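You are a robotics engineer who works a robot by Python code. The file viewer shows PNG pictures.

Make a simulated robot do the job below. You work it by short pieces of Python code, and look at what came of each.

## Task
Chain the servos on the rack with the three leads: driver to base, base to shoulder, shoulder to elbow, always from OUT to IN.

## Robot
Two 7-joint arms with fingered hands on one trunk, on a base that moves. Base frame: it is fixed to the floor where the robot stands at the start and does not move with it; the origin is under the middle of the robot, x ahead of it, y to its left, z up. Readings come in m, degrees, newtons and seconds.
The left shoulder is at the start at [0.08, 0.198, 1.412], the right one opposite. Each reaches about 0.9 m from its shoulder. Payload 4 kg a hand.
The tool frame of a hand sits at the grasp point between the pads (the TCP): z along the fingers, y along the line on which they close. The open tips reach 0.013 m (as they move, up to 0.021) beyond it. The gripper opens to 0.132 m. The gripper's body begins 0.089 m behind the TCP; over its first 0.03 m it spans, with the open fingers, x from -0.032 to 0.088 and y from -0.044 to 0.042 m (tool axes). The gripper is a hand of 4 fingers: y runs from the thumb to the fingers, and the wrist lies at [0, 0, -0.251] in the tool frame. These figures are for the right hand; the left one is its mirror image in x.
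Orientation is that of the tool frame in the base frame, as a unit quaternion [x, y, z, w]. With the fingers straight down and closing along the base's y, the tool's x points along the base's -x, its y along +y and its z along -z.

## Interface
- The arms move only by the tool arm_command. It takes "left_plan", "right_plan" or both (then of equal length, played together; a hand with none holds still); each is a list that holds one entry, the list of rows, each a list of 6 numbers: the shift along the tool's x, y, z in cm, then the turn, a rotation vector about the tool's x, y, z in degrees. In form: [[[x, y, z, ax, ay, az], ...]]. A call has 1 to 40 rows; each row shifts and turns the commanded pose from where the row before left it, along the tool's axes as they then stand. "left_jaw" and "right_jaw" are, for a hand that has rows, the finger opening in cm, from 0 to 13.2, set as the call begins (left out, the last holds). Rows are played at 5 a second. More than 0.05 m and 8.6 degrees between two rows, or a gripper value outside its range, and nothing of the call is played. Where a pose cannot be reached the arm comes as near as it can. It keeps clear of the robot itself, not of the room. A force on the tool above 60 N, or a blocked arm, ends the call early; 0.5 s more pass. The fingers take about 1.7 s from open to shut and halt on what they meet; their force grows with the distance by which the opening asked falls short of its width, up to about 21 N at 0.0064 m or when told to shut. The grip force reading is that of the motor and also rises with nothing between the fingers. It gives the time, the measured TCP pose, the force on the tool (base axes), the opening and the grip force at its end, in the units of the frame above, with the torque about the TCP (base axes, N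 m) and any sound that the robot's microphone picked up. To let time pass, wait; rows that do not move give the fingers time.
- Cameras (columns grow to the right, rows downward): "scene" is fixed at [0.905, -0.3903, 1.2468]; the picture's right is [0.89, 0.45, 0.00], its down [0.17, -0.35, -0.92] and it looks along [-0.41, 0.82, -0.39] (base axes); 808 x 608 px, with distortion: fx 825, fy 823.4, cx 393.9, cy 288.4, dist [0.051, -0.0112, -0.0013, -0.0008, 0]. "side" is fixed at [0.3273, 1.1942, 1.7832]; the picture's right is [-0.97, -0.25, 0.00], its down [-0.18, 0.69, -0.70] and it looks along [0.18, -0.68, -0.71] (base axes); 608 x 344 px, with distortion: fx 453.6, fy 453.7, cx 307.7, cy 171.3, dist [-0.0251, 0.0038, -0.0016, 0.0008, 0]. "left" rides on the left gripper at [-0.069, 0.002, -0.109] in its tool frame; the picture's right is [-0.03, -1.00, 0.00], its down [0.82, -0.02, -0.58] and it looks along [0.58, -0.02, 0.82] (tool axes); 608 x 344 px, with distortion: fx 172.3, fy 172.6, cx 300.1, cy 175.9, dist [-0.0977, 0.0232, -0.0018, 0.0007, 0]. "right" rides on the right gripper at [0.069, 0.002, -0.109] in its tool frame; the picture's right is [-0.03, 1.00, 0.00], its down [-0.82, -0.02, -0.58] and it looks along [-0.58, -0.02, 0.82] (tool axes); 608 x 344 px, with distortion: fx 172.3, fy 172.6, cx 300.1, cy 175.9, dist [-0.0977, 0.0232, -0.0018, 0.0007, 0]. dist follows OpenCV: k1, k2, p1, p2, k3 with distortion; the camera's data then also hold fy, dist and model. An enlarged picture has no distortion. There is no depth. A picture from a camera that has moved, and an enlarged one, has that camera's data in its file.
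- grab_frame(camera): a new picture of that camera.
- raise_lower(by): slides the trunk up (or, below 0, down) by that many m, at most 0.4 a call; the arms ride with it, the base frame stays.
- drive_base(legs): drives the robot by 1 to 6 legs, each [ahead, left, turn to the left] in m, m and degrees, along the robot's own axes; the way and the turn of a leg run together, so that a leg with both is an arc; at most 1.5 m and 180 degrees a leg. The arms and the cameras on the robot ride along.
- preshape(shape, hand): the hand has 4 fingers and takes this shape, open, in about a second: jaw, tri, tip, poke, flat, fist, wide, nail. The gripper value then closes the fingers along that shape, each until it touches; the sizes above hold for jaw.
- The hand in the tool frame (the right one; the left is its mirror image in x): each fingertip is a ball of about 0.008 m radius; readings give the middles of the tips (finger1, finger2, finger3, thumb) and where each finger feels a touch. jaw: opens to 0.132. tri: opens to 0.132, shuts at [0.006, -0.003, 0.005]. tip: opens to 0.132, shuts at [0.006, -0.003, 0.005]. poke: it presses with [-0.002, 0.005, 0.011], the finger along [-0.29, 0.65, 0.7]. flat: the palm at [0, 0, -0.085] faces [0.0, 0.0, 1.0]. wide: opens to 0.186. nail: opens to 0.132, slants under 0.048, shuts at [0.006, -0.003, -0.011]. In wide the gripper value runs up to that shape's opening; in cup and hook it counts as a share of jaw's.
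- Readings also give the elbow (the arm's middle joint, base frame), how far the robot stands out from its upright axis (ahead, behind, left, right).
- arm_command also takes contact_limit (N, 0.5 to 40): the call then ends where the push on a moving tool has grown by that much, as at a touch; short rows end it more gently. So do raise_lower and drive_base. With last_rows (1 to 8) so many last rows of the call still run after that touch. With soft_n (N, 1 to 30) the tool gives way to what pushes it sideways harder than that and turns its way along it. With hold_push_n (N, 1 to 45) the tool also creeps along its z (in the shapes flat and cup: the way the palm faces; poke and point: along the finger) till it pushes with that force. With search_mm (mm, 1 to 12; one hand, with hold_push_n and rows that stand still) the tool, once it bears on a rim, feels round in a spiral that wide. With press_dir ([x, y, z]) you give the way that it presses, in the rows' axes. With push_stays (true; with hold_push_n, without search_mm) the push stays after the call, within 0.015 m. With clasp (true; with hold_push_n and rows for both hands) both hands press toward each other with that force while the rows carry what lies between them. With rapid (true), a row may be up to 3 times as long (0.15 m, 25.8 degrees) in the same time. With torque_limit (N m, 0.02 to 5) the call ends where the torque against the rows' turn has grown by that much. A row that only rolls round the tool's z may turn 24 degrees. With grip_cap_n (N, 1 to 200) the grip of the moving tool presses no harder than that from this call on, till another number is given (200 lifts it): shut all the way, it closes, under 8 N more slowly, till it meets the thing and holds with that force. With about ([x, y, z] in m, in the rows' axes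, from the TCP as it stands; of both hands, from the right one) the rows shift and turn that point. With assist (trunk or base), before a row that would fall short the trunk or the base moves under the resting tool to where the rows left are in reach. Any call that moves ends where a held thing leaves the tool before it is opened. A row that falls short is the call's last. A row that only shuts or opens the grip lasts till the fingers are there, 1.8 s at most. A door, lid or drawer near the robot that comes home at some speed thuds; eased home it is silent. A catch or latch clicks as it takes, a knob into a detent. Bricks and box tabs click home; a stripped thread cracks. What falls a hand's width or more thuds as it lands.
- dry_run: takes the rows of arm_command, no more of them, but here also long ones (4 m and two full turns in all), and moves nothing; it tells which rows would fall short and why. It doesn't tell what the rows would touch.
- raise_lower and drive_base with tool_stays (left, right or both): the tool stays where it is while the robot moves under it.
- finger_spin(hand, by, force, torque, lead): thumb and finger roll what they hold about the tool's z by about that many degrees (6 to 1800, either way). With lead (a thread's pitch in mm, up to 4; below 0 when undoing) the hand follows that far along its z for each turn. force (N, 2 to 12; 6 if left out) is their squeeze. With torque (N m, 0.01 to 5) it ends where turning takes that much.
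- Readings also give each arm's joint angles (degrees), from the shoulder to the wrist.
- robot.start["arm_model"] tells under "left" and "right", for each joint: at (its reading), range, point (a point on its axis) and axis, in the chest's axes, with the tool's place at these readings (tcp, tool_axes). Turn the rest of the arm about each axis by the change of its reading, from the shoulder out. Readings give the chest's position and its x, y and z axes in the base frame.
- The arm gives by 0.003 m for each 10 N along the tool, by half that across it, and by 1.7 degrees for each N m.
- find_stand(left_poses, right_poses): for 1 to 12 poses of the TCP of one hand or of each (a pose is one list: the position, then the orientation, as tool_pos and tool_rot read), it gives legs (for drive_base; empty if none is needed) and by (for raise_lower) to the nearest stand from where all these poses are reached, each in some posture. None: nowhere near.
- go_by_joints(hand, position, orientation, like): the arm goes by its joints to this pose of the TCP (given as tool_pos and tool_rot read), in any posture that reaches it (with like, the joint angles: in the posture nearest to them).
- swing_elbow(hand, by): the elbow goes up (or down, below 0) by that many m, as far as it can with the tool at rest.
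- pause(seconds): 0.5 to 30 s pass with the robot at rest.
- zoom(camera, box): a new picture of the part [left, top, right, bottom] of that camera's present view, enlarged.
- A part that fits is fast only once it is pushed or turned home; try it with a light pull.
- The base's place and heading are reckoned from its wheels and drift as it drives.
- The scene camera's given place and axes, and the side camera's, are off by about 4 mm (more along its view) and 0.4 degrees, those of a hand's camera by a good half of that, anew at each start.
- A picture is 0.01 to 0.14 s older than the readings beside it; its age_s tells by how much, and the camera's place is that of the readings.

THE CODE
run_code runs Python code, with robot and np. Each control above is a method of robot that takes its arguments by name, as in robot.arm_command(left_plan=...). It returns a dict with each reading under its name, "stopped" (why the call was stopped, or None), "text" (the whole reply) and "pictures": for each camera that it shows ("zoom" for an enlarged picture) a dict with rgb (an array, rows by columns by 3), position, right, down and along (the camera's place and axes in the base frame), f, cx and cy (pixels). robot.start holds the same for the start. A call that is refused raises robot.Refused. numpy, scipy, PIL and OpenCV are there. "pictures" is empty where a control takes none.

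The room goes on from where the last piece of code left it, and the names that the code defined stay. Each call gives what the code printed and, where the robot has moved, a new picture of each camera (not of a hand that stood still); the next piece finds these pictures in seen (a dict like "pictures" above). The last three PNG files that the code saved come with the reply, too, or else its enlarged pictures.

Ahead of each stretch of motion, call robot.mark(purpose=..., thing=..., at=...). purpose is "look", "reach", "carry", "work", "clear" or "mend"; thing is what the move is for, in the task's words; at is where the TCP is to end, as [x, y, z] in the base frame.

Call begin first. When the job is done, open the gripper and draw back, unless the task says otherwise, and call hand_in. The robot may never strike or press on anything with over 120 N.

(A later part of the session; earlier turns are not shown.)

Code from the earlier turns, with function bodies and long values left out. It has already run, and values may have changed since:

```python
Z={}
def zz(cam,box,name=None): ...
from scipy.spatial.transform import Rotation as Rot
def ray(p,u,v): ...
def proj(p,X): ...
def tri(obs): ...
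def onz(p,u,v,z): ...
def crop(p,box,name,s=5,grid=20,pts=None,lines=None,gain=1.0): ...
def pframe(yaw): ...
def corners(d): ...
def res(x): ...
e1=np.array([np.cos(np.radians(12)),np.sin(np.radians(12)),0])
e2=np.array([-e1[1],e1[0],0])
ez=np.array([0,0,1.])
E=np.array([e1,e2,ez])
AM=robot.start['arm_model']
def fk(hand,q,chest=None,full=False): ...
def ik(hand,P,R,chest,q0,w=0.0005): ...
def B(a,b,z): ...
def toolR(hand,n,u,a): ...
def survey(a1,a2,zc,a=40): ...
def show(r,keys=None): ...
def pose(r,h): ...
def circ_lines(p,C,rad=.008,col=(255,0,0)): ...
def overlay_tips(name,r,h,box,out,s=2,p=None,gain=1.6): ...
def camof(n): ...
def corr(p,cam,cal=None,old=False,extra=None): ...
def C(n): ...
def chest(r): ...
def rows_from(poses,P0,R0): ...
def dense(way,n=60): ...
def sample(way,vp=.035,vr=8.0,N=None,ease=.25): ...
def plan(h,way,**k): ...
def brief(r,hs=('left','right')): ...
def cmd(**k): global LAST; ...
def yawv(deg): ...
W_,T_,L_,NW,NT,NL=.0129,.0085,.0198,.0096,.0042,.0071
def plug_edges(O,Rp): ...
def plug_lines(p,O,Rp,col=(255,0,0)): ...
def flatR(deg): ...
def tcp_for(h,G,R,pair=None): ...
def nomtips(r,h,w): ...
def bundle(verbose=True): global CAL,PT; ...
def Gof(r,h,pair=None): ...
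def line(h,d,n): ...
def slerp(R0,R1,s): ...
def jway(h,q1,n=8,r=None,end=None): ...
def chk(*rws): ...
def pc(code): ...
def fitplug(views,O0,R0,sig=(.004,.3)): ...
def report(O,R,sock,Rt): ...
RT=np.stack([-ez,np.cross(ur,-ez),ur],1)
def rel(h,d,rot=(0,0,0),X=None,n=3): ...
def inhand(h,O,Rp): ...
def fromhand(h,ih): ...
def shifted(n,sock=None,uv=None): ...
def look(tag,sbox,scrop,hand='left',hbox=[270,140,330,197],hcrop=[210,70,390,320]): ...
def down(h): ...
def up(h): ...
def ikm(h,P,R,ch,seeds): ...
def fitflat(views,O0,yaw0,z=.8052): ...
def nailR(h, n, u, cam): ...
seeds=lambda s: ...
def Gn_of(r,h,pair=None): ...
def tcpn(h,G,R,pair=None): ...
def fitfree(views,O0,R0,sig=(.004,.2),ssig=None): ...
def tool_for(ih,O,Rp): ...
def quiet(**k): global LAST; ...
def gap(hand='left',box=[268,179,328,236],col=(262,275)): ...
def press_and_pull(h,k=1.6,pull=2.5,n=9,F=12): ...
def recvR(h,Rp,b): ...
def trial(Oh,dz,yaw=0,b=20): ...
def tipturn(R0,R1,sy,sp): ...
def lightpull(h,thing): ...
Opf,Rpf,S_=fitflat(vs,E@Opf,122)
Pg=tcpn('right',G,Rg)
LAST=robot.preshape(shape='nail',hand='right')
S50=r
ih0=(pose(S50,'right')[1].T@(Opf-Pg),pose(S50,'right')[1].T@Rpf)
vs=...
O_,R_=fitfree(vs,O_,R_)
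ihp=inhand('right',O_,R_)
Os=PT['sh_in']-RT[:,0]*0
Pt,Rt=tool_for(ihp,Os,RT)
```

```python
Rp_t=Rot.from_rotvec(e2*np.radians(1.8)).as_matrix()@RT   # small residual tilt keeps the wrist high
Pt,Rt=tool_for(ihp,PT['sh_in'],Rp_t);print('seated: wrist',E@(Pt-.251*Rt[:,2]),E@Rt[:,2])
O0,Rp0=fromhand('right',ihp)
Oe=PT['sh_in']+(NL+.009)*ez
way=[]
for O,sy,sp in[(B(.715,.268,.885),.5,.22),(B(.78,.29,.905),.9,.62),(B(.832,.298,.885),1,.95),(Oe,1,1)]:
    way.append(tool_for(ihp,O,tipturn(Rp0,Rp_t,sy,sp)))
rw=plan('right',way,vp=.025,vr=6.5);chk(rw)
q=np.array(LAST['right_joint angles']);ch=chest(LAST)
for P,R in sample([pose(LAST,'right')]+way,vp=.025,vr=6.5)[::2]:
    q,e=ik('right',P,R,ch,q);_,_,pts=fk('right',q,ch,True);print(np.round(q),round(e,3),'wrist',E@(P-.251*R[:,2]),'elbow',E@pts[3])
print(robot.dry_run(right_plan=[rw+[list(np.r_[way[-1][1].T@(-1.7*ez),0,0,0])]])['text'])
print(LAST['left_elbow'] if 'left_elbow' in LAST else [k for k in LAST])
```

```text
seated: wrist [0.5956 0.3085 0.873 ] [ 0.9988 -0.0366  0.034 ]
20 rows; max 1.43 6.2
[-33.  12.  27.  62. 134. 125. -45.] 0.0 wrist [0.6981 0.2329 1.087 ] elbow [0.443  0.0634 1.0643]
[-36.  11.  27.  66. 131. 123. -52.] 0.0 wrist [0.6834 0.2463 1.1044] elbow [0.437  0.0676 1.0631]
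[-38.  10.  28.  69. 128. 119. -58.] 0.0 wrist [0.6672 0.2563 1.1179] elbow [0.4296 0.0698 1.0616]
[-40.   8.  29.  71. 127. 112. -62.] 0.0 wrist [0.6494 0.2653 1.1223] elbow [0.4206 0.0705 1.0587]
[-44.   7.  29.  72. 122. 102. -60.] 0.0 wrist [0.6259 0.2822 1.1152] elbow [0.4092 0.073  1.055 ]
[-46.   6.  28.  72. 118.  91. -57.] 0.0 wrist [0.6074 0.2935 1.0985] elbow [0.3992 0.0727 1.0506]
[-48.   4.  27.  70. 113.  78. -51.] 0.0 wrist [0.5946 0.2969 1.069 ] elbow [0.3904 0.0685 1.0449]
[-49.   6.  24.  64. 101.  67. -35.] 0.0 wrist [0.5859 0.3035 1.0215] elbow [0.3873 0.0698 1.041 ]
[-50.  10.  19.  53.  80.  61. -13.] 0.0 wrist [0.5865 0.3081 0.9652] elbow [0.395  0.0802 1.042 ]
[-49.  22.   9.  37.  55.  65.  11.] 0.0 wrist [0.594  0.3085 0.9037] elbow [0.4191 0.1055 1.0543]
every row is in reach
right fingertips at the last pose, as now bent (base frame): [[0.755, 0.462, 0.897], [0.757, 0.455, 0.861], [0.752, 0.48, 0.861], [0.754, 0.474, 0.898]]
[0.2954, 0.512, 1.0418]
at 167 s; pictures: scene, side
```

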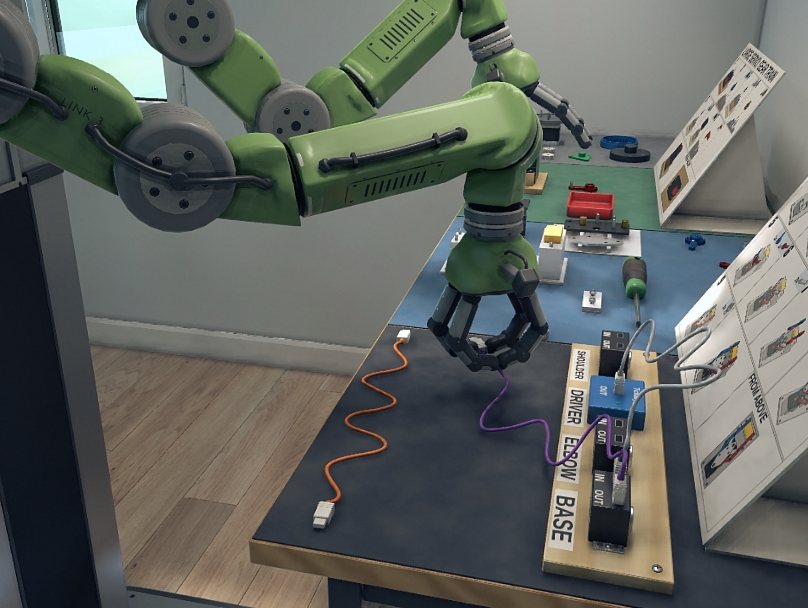

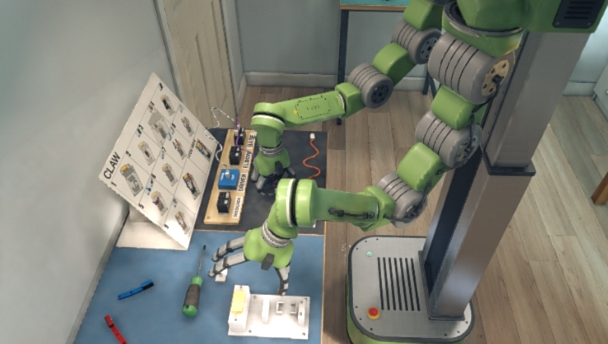

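```python
robot.mark(purpose='carry',thing='purple lead, far plug to SHOULDER IN',at=way[-1][0].tolist())
r=cmd(right_plan=rw+[[0]*6]);S56=r
zz('right',[268,179,334,240],'r56_q');zz('scene',[585,300,660,356],'s56_p')
O_,R_=fromhand('right',ihp);report(O_,R_,'sh_in',RT)
crop('r56_q',[0,0,808,700],'a.png',s=2,grid=50,lines=plug_lines(C('r56_q'),O_,R_),pts=[proj(C('r56_q'),PT['sh_in'])[0]],gain=1.2)
crop('s56_p',[0,0,808,700],'b.png',s=1,grid=50,lines=plug_lines(C('s56_p'),O_,R_),pts=[proj(C('s56_p'),PT[k])[0] for k in('sh_in','sh_out')],gain=1.2);
```

```text
t 171.3 stopped: None
right bench [0.8463 0.2992 0.8961] F [ 0.4683 -0.2018 -1.1   ] T [ 0.0293 -0.0062  0.05  ] w 0.0004 grip 17.8 q [-48.9, 28.0, -0.7, 36.5, 50.4, 67.1, 14.7]
   tips [[0.018, 0.0048, -0.0097], [-0.0193, 0.0115, -0.0119], [-0.0176, -0.0122, -0.0131], [0.0195, -0.0066, -0.0099]]
  > right_touch: [-, [-0.0187, 0.0056, -0.0098], [-0.0185, -0.0072, -0.0099], -]
  > right joints allow a turn about the tool's z of: [150.0, -190.0]
tip - socket (mm, bench) [-0.2569 -0.1161  7.4846]  rot to target (deg, bench) [-0.0164 -1.8896  0.3246]
at 171 s; pictures: scene, right, side, a.png, b.png
```

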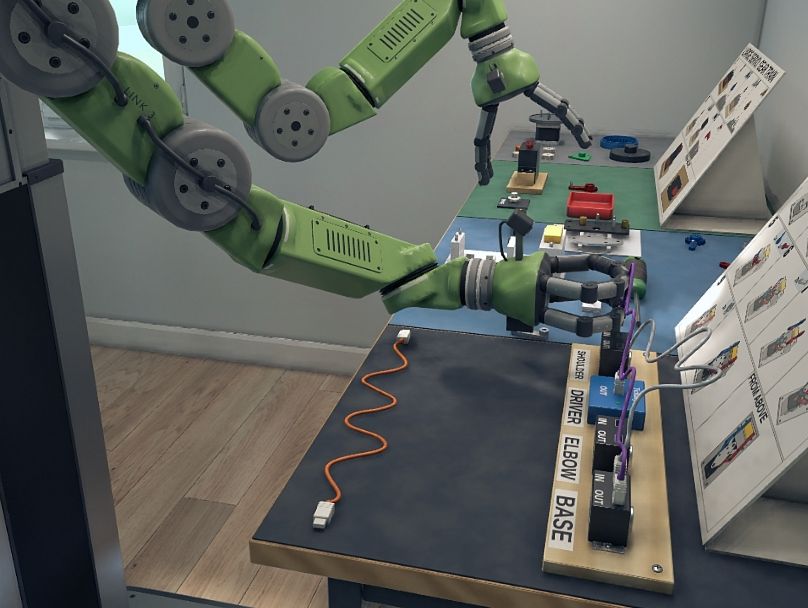

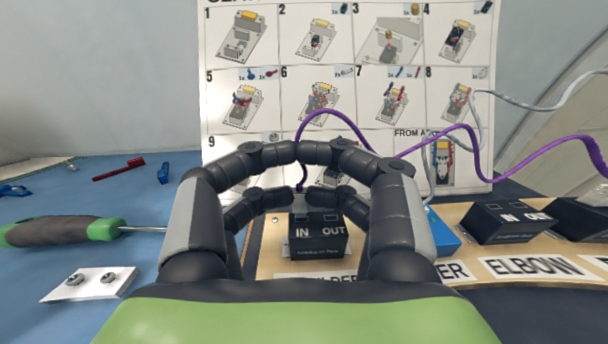

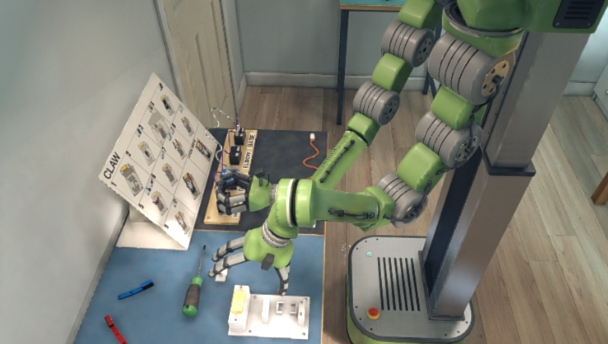

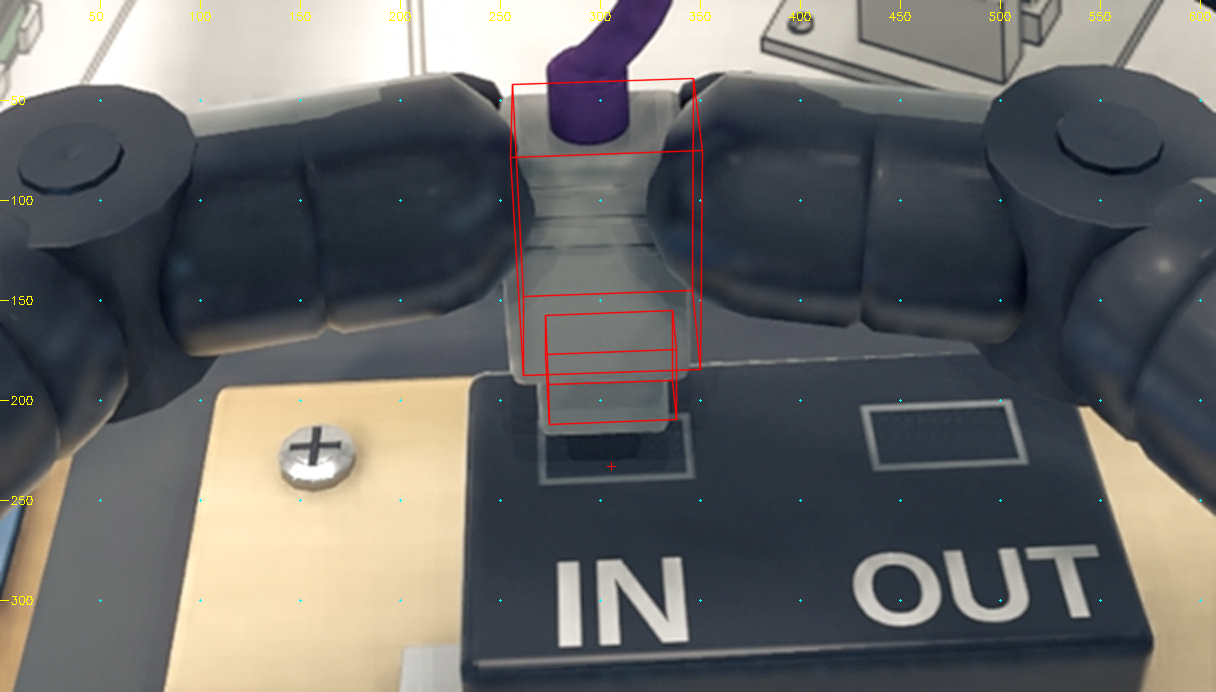

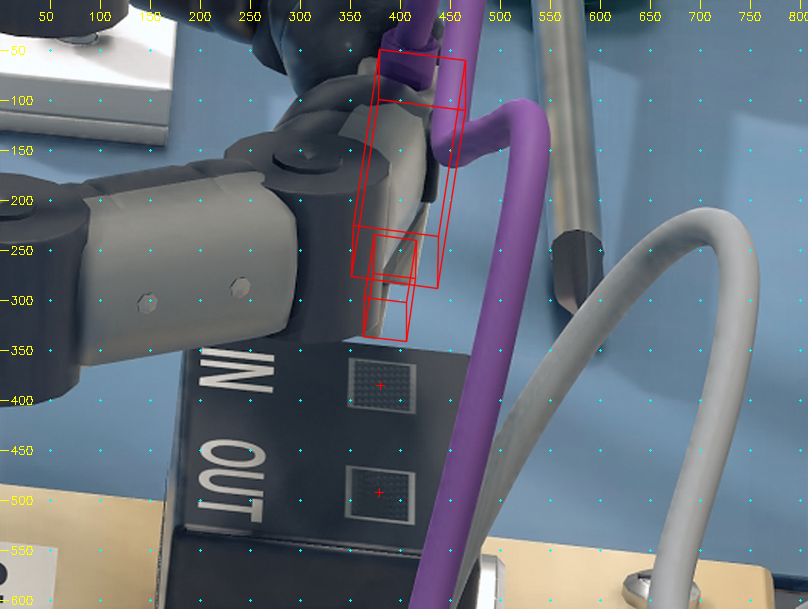

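```python
zz('right',[280,182,324,226],'r56_r');zz('scene',[603,300,645,342],'s56_q')
crop('r56_r',[0,0,808,700],'a.png',s=2,grid=50,gain=1.2)
crop('s56_q',[0,0,808,808],'b.png',s=1,grid=50,gain=1.4,lines=plug_lines(C('s56_q'),O_,R_));print(Z['r56_r']['rgb'].shape,Z['s56_q']['rgb'].shape)
```

```text
(346, 608, 3) (609, 808, 3)
at 171 s; pictures: a.png, b.png
```

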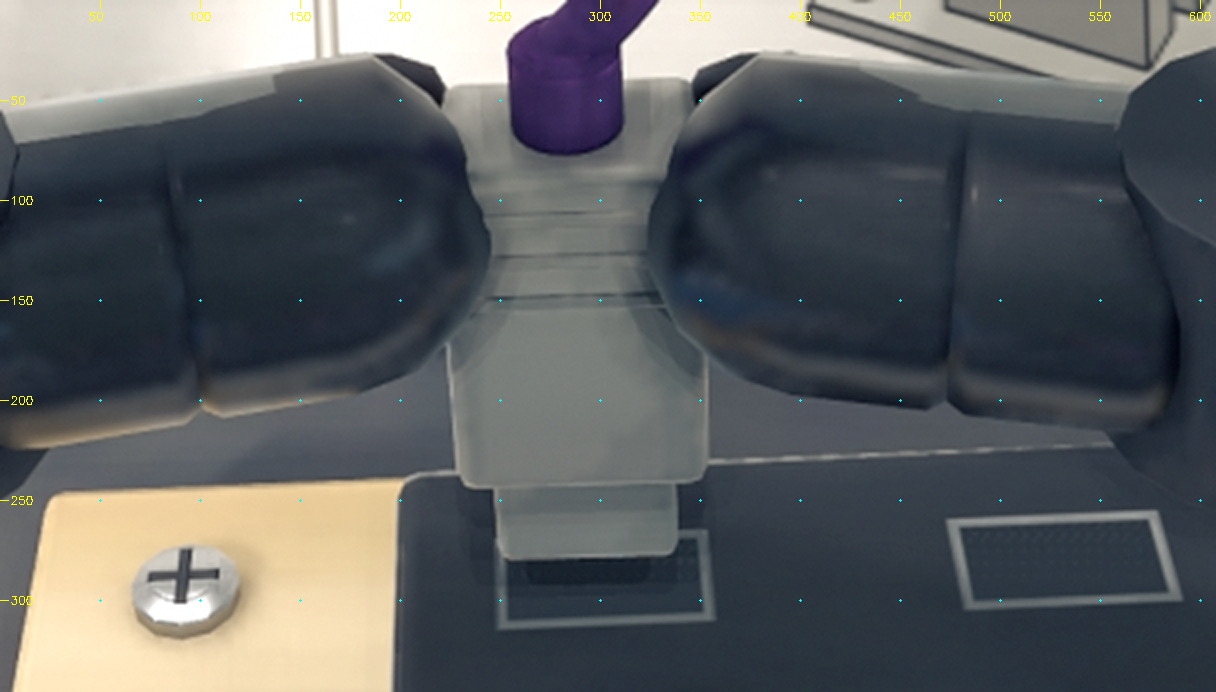

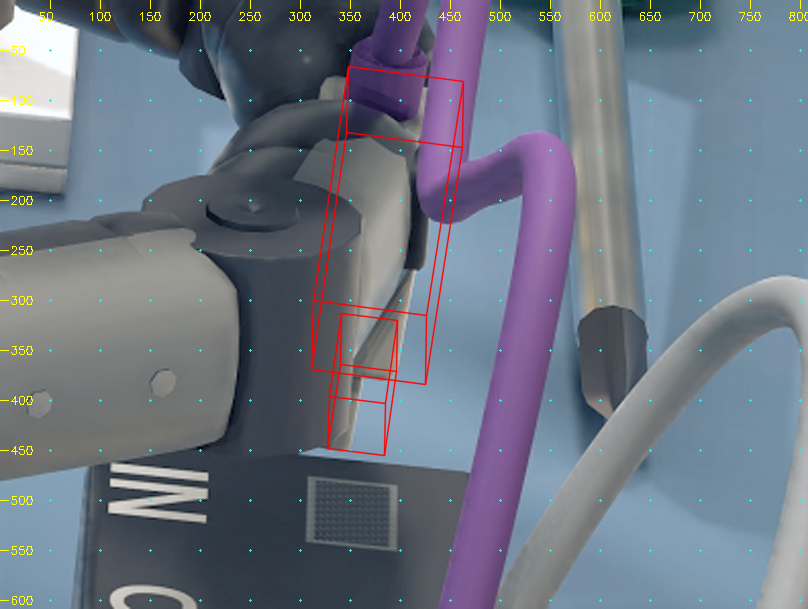

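```python
pr_=shifted('r56_r','sh_in',(303,289));ps_=shifted('s56_q','sh_in',(352,514))
vs=[(pr_,[('f++',354,241),('f-+',230,245),('t++',340,276),('t-+',250,280),('r0-',283,41),('r0+',285,90)]),
    (ps_,[('t+-',349,450),('f+-',397,379),('r-+',325,75),('r00',386,None)])]
O1,R1=fitplug(vs,O_,R_);report(O1,R1,'sh_in',RT)
crop('s56_q',[0,0,808,808],'b.png',s=1,grid=50,gain=1.4,lines=plug_lines(ps_,O1,R1));
```

```text
r56_r camera shift mm [-1.   0.6 -0.9]
s56_q camera shift mm [-0.2  0.   0. ]
res [ 1.  -0.8 -0.   1.3 -0.6  1.1 -0.1  1.4 -0.8 -3.3 -1.1 -2.6  3.1  5.5 -1.2  5.3  0.9 -8.5 -4.2]
tip - socket (mm, bench) [-2.6943  0.9933  6.6933]  rot to target (deg, bench) [ 1.161  -3.2424  0.5594]
at 171 s; pictures: b.png
```

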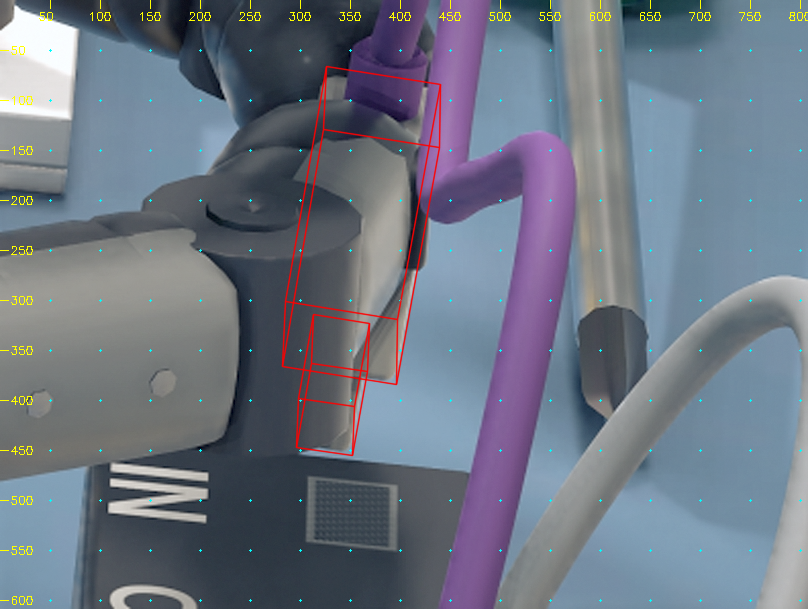

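```python
robot.mark(purpose='carry',thing='purple lead, far plug to SHOULDER IN',at=(pose(LAST,'right')[0]-.004*ez).tolist())
X=O1+R1[:,0]*NL;ihp=inhand('right',O1,R1)
r=cmd(right_plan=rel('right',B(.0027,-.001,-.004),e1*1.0-e2*1.0+ez*.4,X=X,n=3)+[[0]*6]);S57=r
zz('right',[280,182,324,226],'r57_r');zz('scene',[603,300,645,342],'s57_q')
O_,R_=fromhand('right',ihp);report(O_,R_,'sh_in',RT)
crop('r57_r',[0,0,808,700],'a.png',s=2,grid=50,gain=1.2)
crop('s57_q',[0,0,808,808],'b.png',s=1,grid=50,gain=1.4,lines=plug_lines(C('s57_q'),O_,R_));
```

```text
t 172.2 stopped: None
right bench [0.8495 0.2982 0.8928] F [ 0.4328  0.1125 -0.4   ] T [-0.0139 -0.0175 -0.02  ] w 0.0004 grip 17.9 q [-48.3, 31.0, -3.2, 33.1, 46.6, 68.3, 19.4]
   tips [[0.018, 0.0048, -0.0097], [-0.0193, 0.0115, -0.0119], [-0.0176, -0.0122, -0.0131], [0.0195, -0.0066, -0.0099]]
  > right_touch: [-, [-0.0193, 0.0059, -0.0098], [-0.0183, -0.006, -0.0094], -]
  > right joints allow a turn about the tool's z of: [150.0, -200.0]
tip - socket (mm, bench) [1.2611 0.5413 3.2195]  rot to target (deg, bench) [ 0.3357 -2.1569  0.0469]
at 172 s; pictures: scene, right, side, a.png, b.png
```

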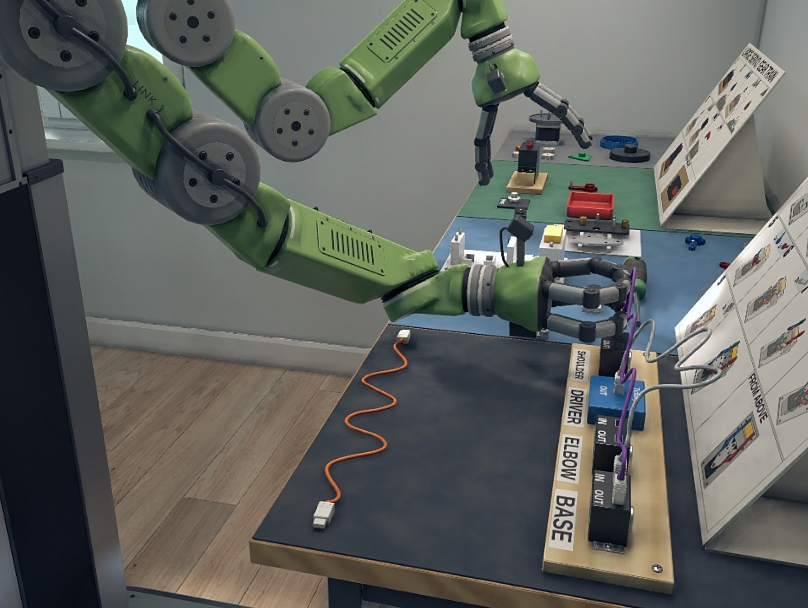

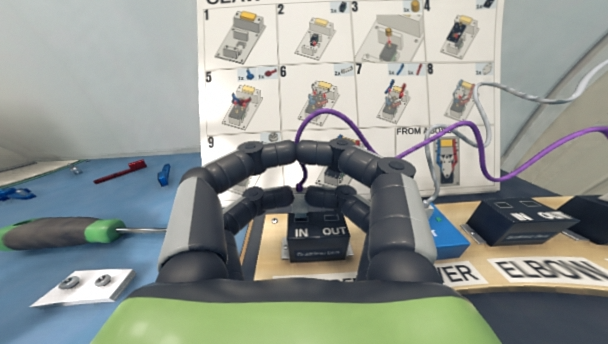

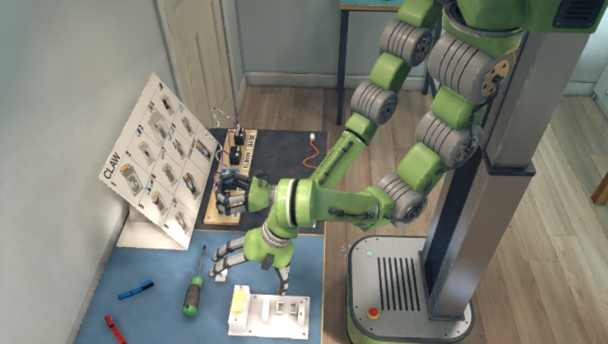

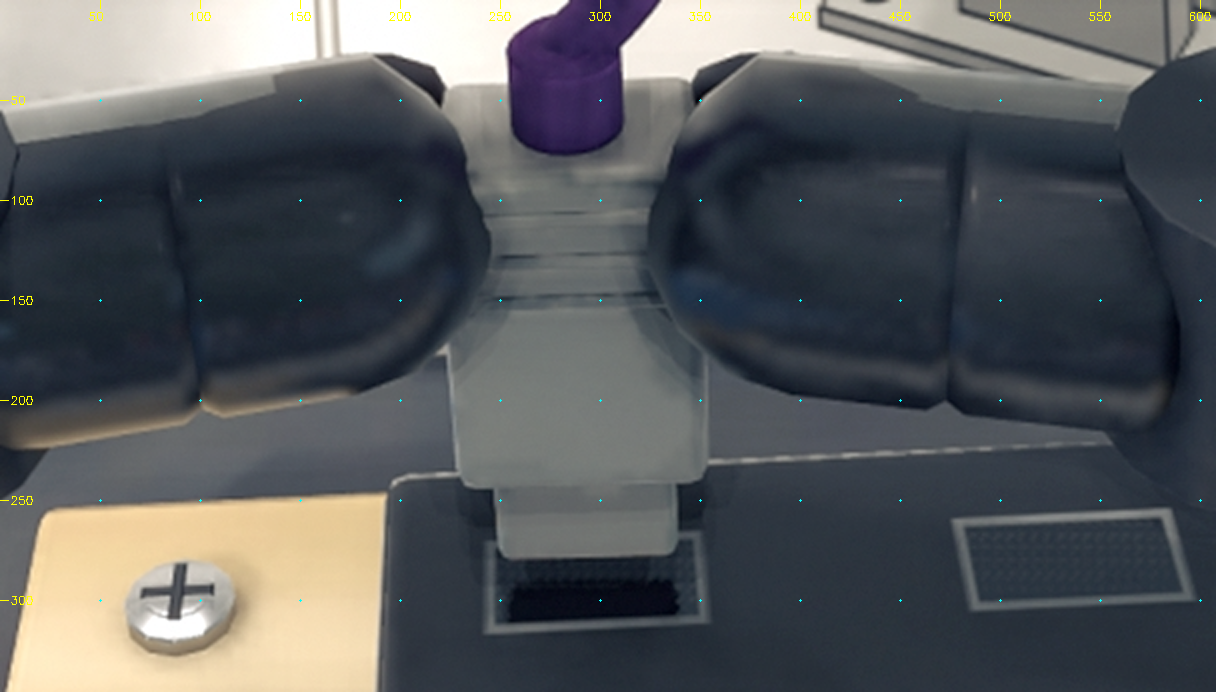

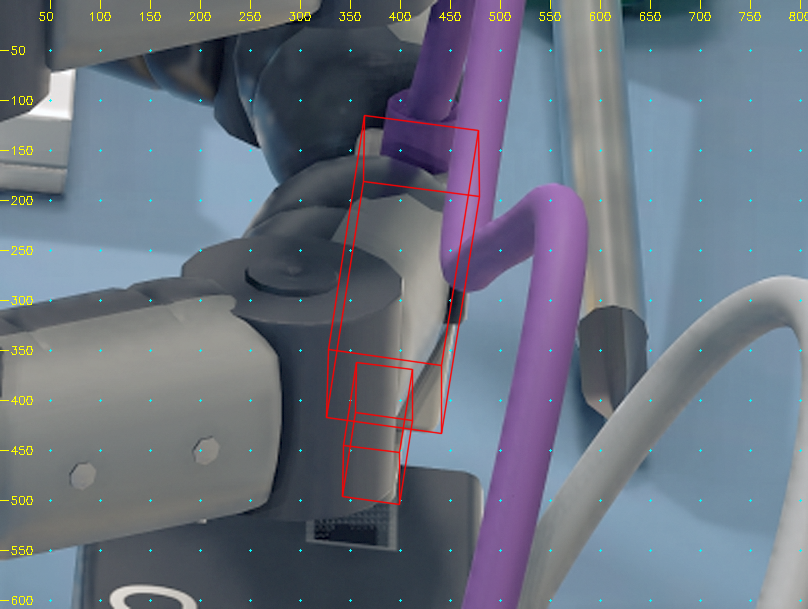

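```python
robot.mark(purpose='work',thing='purple plug into SHOULDER IN',at=(pose(LAST,'right')[0]-.010*ez).tolist())
r=cmd(right_plan=line('right',B(-.0005,-.0004,-.0005),1)+[[0]*6]*5,hold_push_n=3,press_dir=down('right'));S58=r
zz('right',[280,182,324,226],'r58_r');zz('scene',[603,300,645,342],'s58_q')
O_,R_=fromhand('right',ihp);report(O_,R_,'sh_in',RT)
```

```text
t 173.6 stopped: None
right bench [0.8501 0.2981 0.8876] F [-0.9781  0.2079  2.4   ] T [-0.0189  0.0551 -0.01  ] w 0.0004 grip 17.4 q [-48.3, 33.2, -4.8, 30.4, 45.1, 69.3, 21.4]
   tips [[0.018, 0.0048, -0.0097], [-0.0193, 0.0115, -0.0119], [-0.0176, -0.0122, -0.0131], [0.0195, -0.0066, -0.0099]]
  > left_mean force: [0.16, 0.14, -0.01]
  > right_mean force: [-0.44, -0.5, 1.48]
  > right_touch: [-, [-0.0186, 0.0064, -0.0096], [-0.0182, -0.0071, -0.0095], -]
  > right joints allow a turn about the tool's z of: [150.0, -200.0]
tip - socket (mm, bench) [ 1.8962  0.4748 -1.9685]  rot to target (deg, bench) [ 0.2418 -2.2259  0.1159]
at 174 s; pictures: scene, right, side, 376_zoom.png, 377_zoom.png
```

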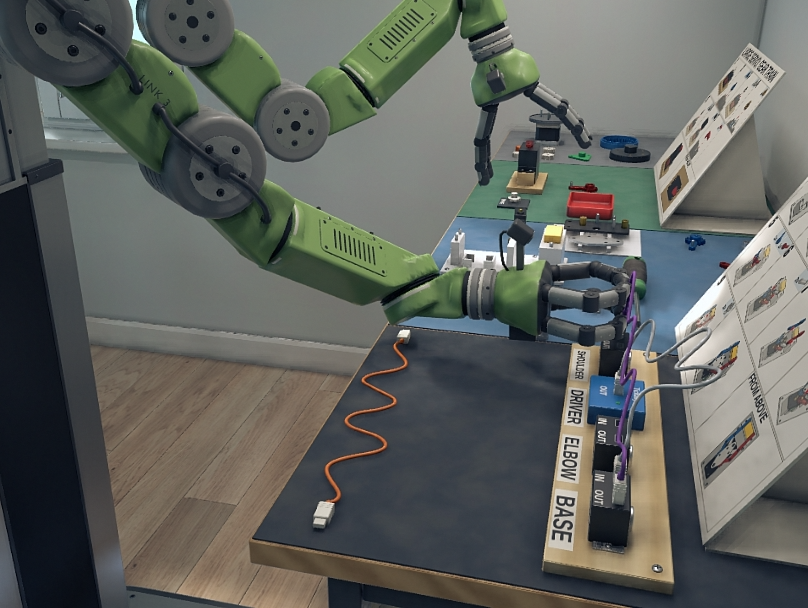

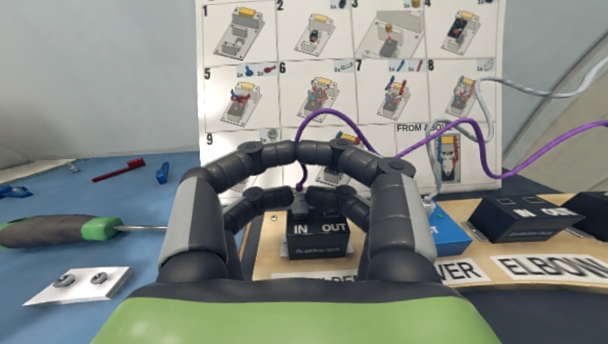

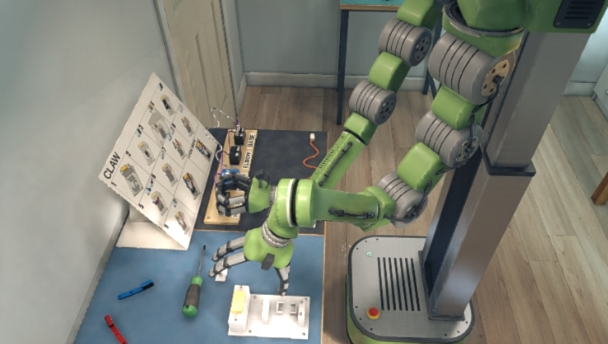

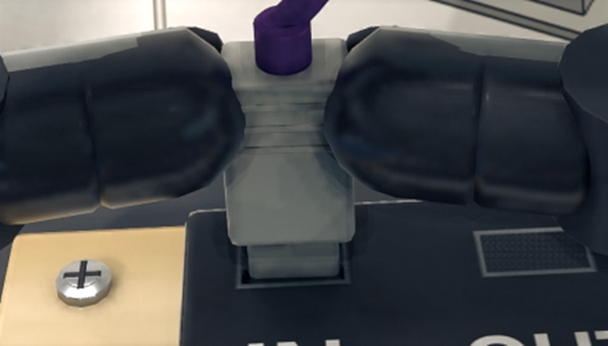

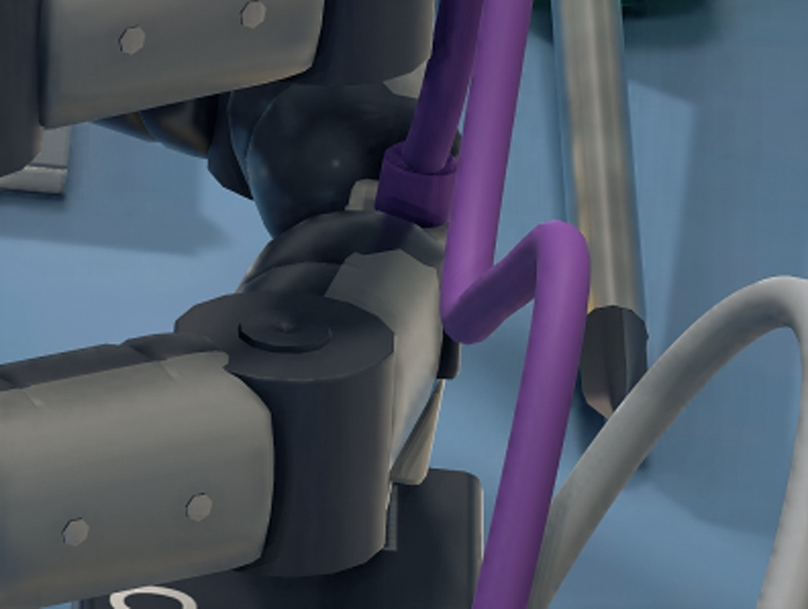

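```python
robot.mark(purpose='work',thing='purple plug into SHOULDER IN',at=(pose(LAST,'right')[0]-.006*ez).tolist())
r=cmd(right_plan=[[0]*6]*9,right_jaw=0,grip_cap_n=21,hold_push_n=15,press_dir=down('right'));S59=r
zz('right',[280,182,324,226],'r59_r');zz('scene',[603,305,645,347],'s59_q')
O_,R_=fromhand('right',ihp);report(O_,R_,'sh_in',RT)
```

```text
t 175.6 stopped: None
right bench [0.8508 0.2995 0.8845] F [-2.5985 -4.0482 15.2   ] T [-0.1422  0.2449  0.05  ] w 0.0002 grip 21.5 q [-48.2, 42.8, -11.0, 19.6, 40.0, 73.4, 27.6]
   tips [[0.018, 0.0048, -0.0097], [-0.0175, 0.0123, -0.0124], [-0.018, -0.011, -0.0125], [0.0195, -0.0066, -0.0099]]
  > left_mean force: [0.22, 0.12, 0.04]
  > right_mean force: [-1.03, -3.42, 12.72]
  > right_touch: [-, [-0.0204, 0.0071, -0.0087], [-0.0176, -0.006, -0.0082], -]
  > right joints allow a turn about the tool's z of: [140.0, -200.0]
tip - socket (mm, bench) [ 2.5654  1.9177 -5.0817]  rot to target (deg, bench) [ 0.175  -2.1373  0.0399]
at 176 s; pictures: scene, right, side, 380_zoom.png, 381_zoom.png
```

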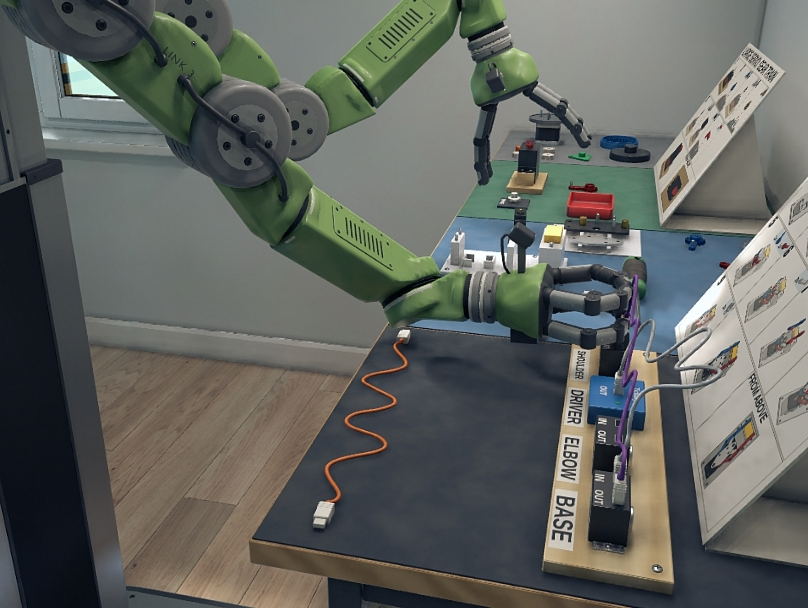

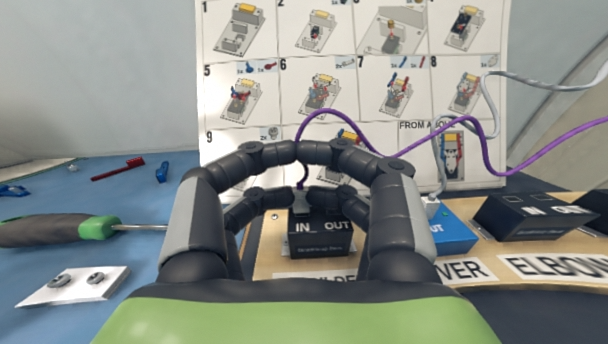

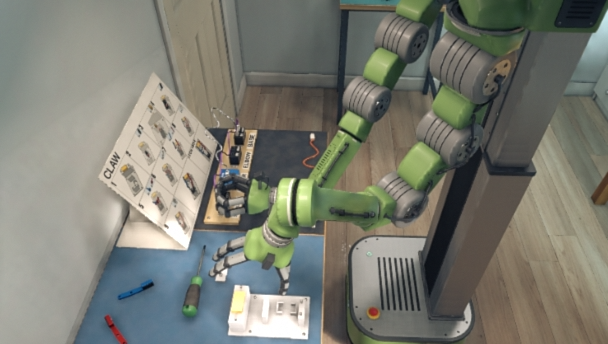

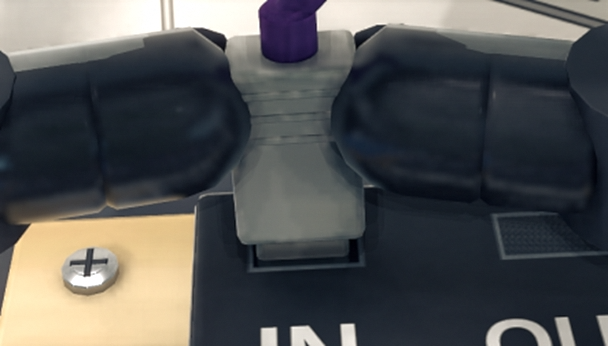

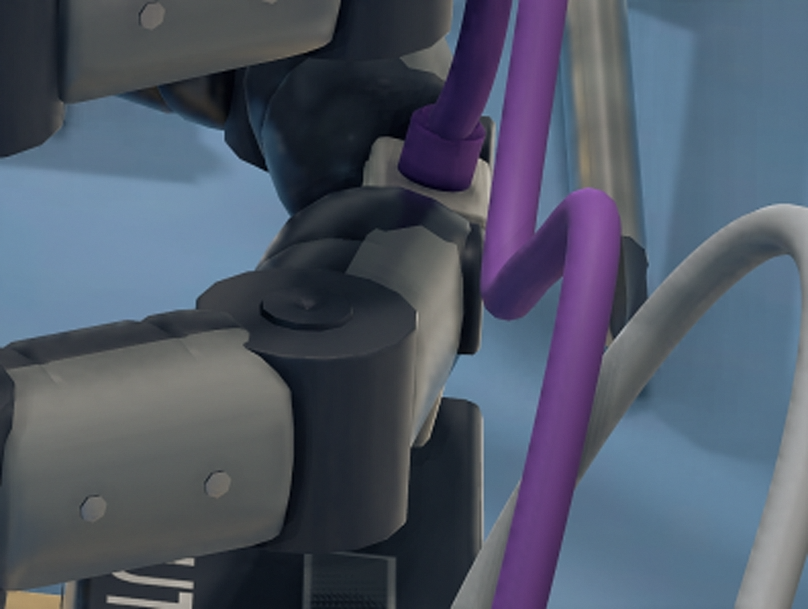

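```python
robot.mark(purpose='work',thing='purple plug into SHOULDER IN',at=(pose(LAST,'right')[0]+B(-.003,-.0015,-.003)).tolist())
r=cmd(right_plan=line('right',B(-.0035,-.0022,0),3)+[[0]*6]*4,hold_push_n=14,press_dir=down('right'));S60=r
zz('right',[280,182,324,226],'r60_r');zz('scene',[603,305,645,347],'s60_q')
O_,R_=fromhand('right',ihp);report(O_,R_,'sh_in',RT)
```

```text
t 177.2 stopped: None
right bench [0.8479 0.2975 0.8809] F [ 0.   0.  13.6] T [0.0012 0.102  0.01  ] w 0.0002 grip 20.5 q [-48.4, 42.0, -10.9, 20.0, 39.6, 73.9, 28.0]
   tips [[0.018, 0.0048, -0.0097], [-0.0174, 0.0108, -0.0118], [-0.0178, -0.0122, -0.011], [0.0195, -0.0066, -0.0099]]
  > left_mean force: [-0.14, -0.38, -0.09]
  > right_mean force: [-0.24, 0.77, 10.1]
  > right_touch: [-, [-0.0199, 0.0056, -0.0085], [-0.0193, -0.007, -0.0087], -]
  > right joints allow a turn about the tool's z of: [140.0, -200.0]
  > heard: snap
tip - socket (mm, bench) [-0.1029  0.1109 -8.7214]  rot to target (deg, bench) [-0.0333 -1.864  -0.0549]
at 177 s; pictures: scene, right, side, 384_zoom.png, 385_zoom.png
```

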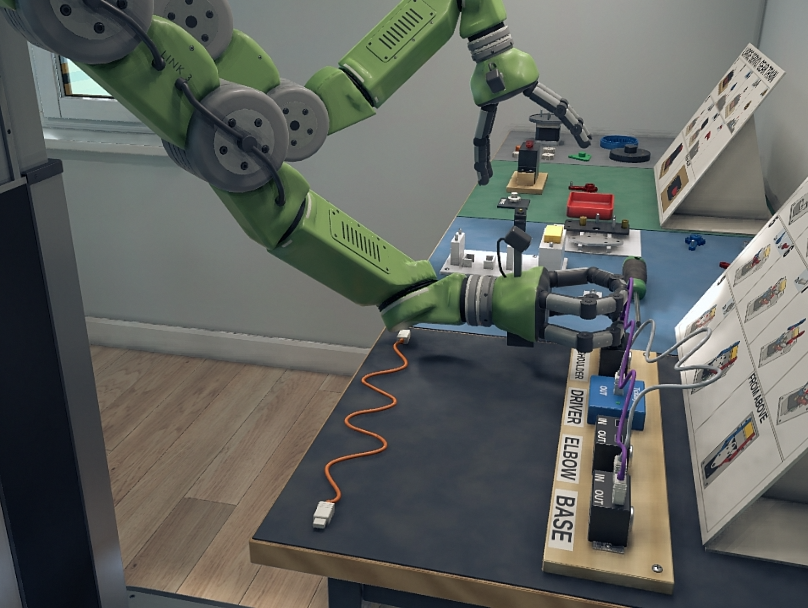

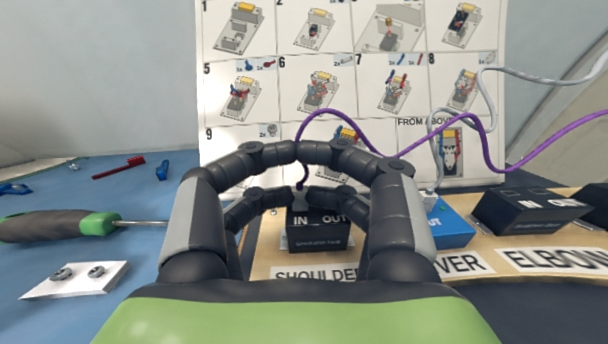

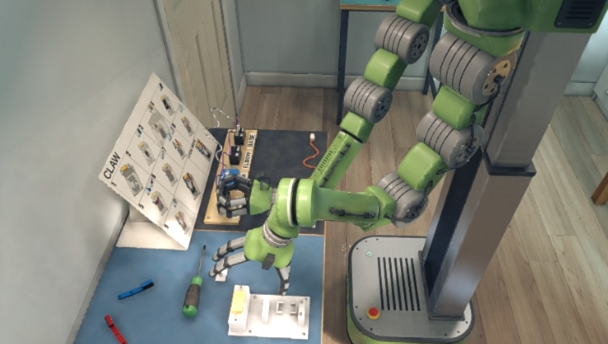

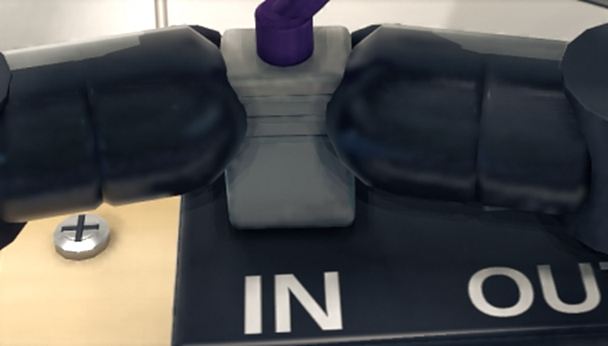

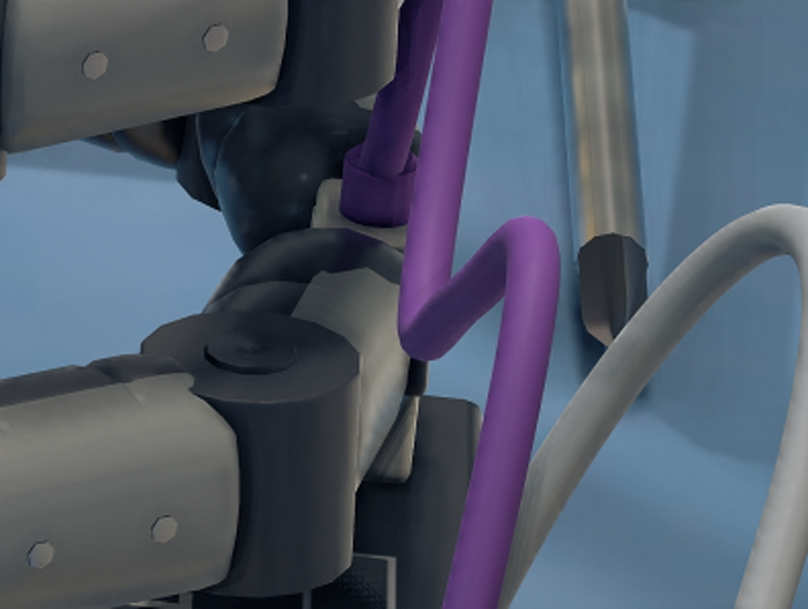

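```python
r=lightpull('right','light pull on the purple plug in SHOULDER IN');S61=r
zz('right',[280,182,324,226],'r61_r');zz('scene',[603,305,645,347],'s61_q')
```

```text
t 178.3 stopped: None
right bench [0.8473 0.2972 0.881 ] F [2.5592 2.4208 3.7   ] T [ 0.0901 -0.0089  0.01  ] w 0.0002 grip 21.1 q [-48.5, 37.3, -8.8, 26.6, 42.5, 71.6, 24.7]
   tips [[0.018, 0.0048, -0.0097], [-0.0174, 0.0108, -0.0118], [-0.0178, -0.0122, -0.011], [0.0195, -0.0066, -0.0099]]
  > left_mean force: [0.15, 0.05, 0.05]
  > right_mean force: [1.03, 2.97, 4.11]
  > right_touch: [-, [-0.0187, 0.0062, -0.0094], [-0.0199, -0.0071, -0.0085], -]
  > right joints allow a turn about the tool's z of: [140.0, -200.0]
t 180.3 stopped: stopped in row 7 (right hand): the force on the tool changed by as much as was asked; the commanded pose now lies on the row's line, as far along as the tool got
right bench [0.8468 0.2966 0.8812] F [ 1.9809  1.6236 -2.2   ] T [ 0.1028 -0.0934 -0.01  ] w 0.0002 grip 20.7 q [-48.6, 35.1, -7.5, 29.3, 43.8, 70.7, 22.9]
   tips [[0.018, 0.0048, -0.0097], [-0.0174, 0.0108, -0.0118], [-0.0178, -0.0122, -0.011], [0.0195, -0.0066, -0.0099]]
  > right_touch: [-, [-0.0189, 0.0061, -0.0094], [-0.0202, -0.0074, -0.0083], -]
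  > right joints allow a turn about the tool's z of: [150.0, -200.0]
  > stopped in row 7 (right hand): the force on the tool changed by as much as was asked; the commanded pose now lies on the row's line, as far along as the tool got
at 180 s; pictures: scene, right, side, 389_zoom.png, 390_zoom.png
```

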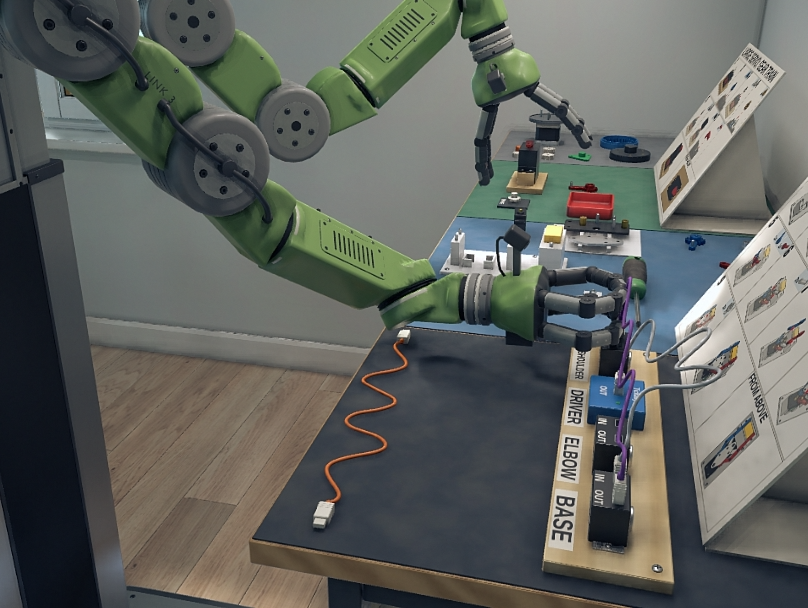

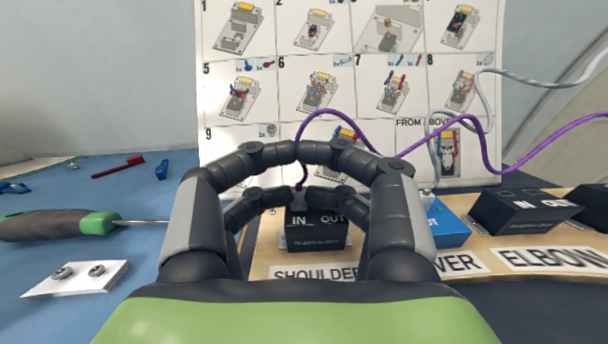

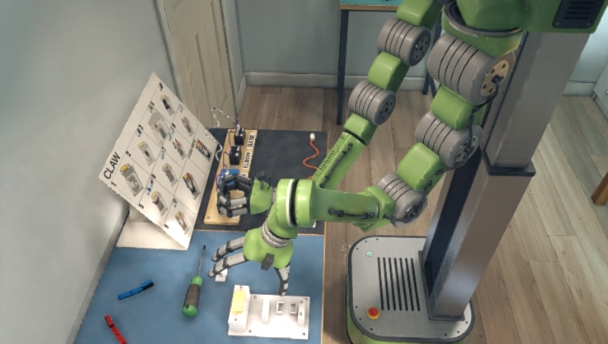

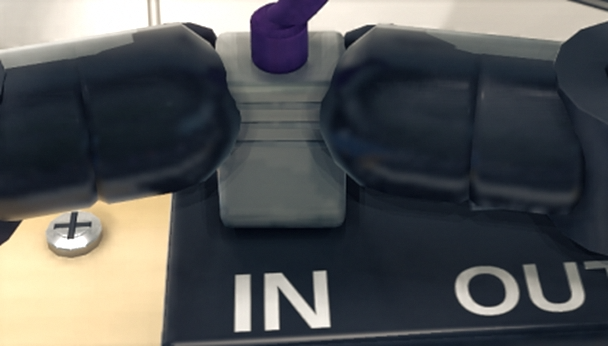

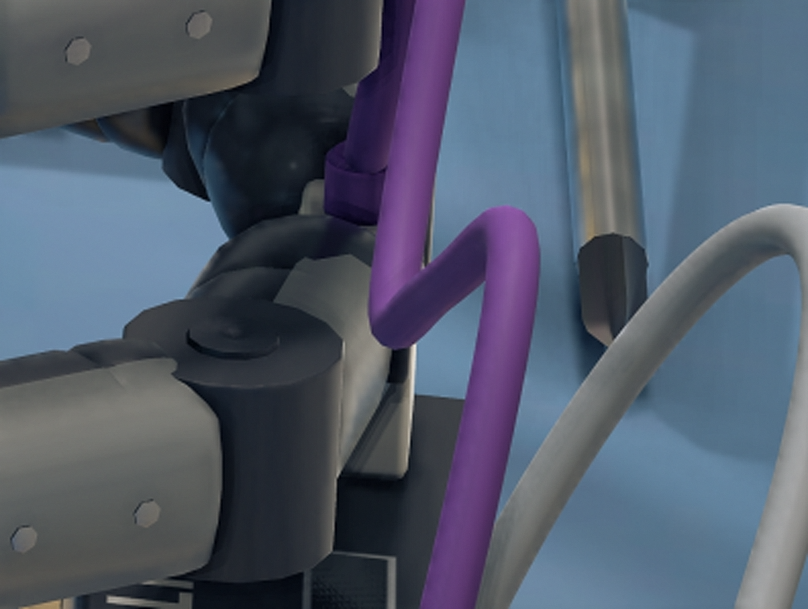

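```python
zz('scene',[380,318,428,354],'s61_o')
crop('s61_o',[0,0,808,808],'a.png',s=1,grid=50)
print([k for k in Z if k.endswith('_o') or 'of' in k])
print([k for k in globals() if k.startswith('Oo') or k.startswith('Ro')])
```

```text
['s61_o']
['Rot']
at 180 s; pictures: a.png
```

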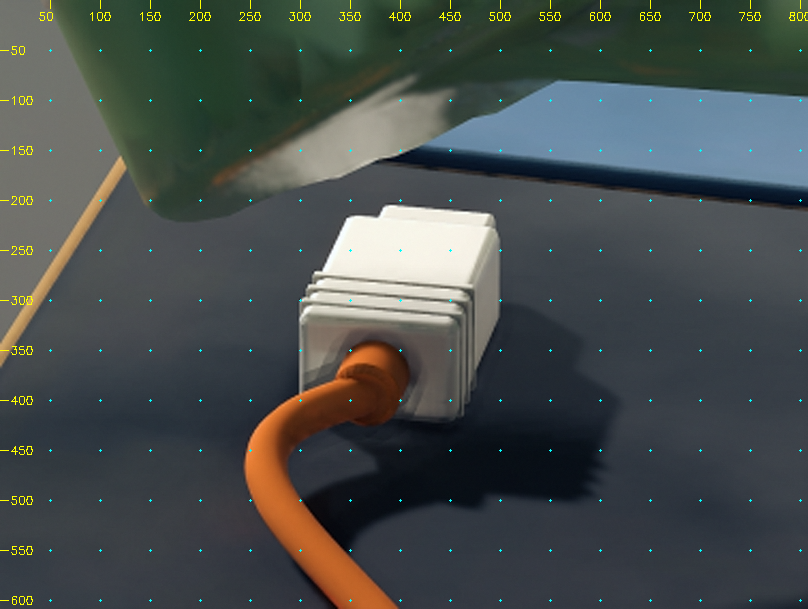

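```python
vs=[(C('s61_o'),[('r++',299,312),('r-+',457,325),('r--',456,424),('f++',346,215),('f-+',501,228),('f--',500,320),('t++',380,205),('t-+',496,213)])]
Oof,Rof,_=fitflat(vs,np.array([.586,.333,.805]),90,z=.8045)
p=C('s61_o')
for uv in[(0,362),(122,160),(420,162),(800,205)]: print(uv,E@onz(p,*uv,.8005))
crop('s61_o',[0,0,808,808],'a.png',s=1,grid=50,lines=plug_lines(p,Oof,Rof));
```

```text
rms 1.75 O [0.5843 0.3349 0.804 ] yaw 93.0 shifts mm [[-0.0, -0.0, -0.9]]
(0, 362) [0.5539 0.3143 0.8005]
(122, 160) [0.5537 0.3541 0.8005]
(420, 162) [0.5781 0.3599 0.8005]
(800, 205) [0.6108 0.3594 0.8005]
at 180 s; pictures: a.png
```

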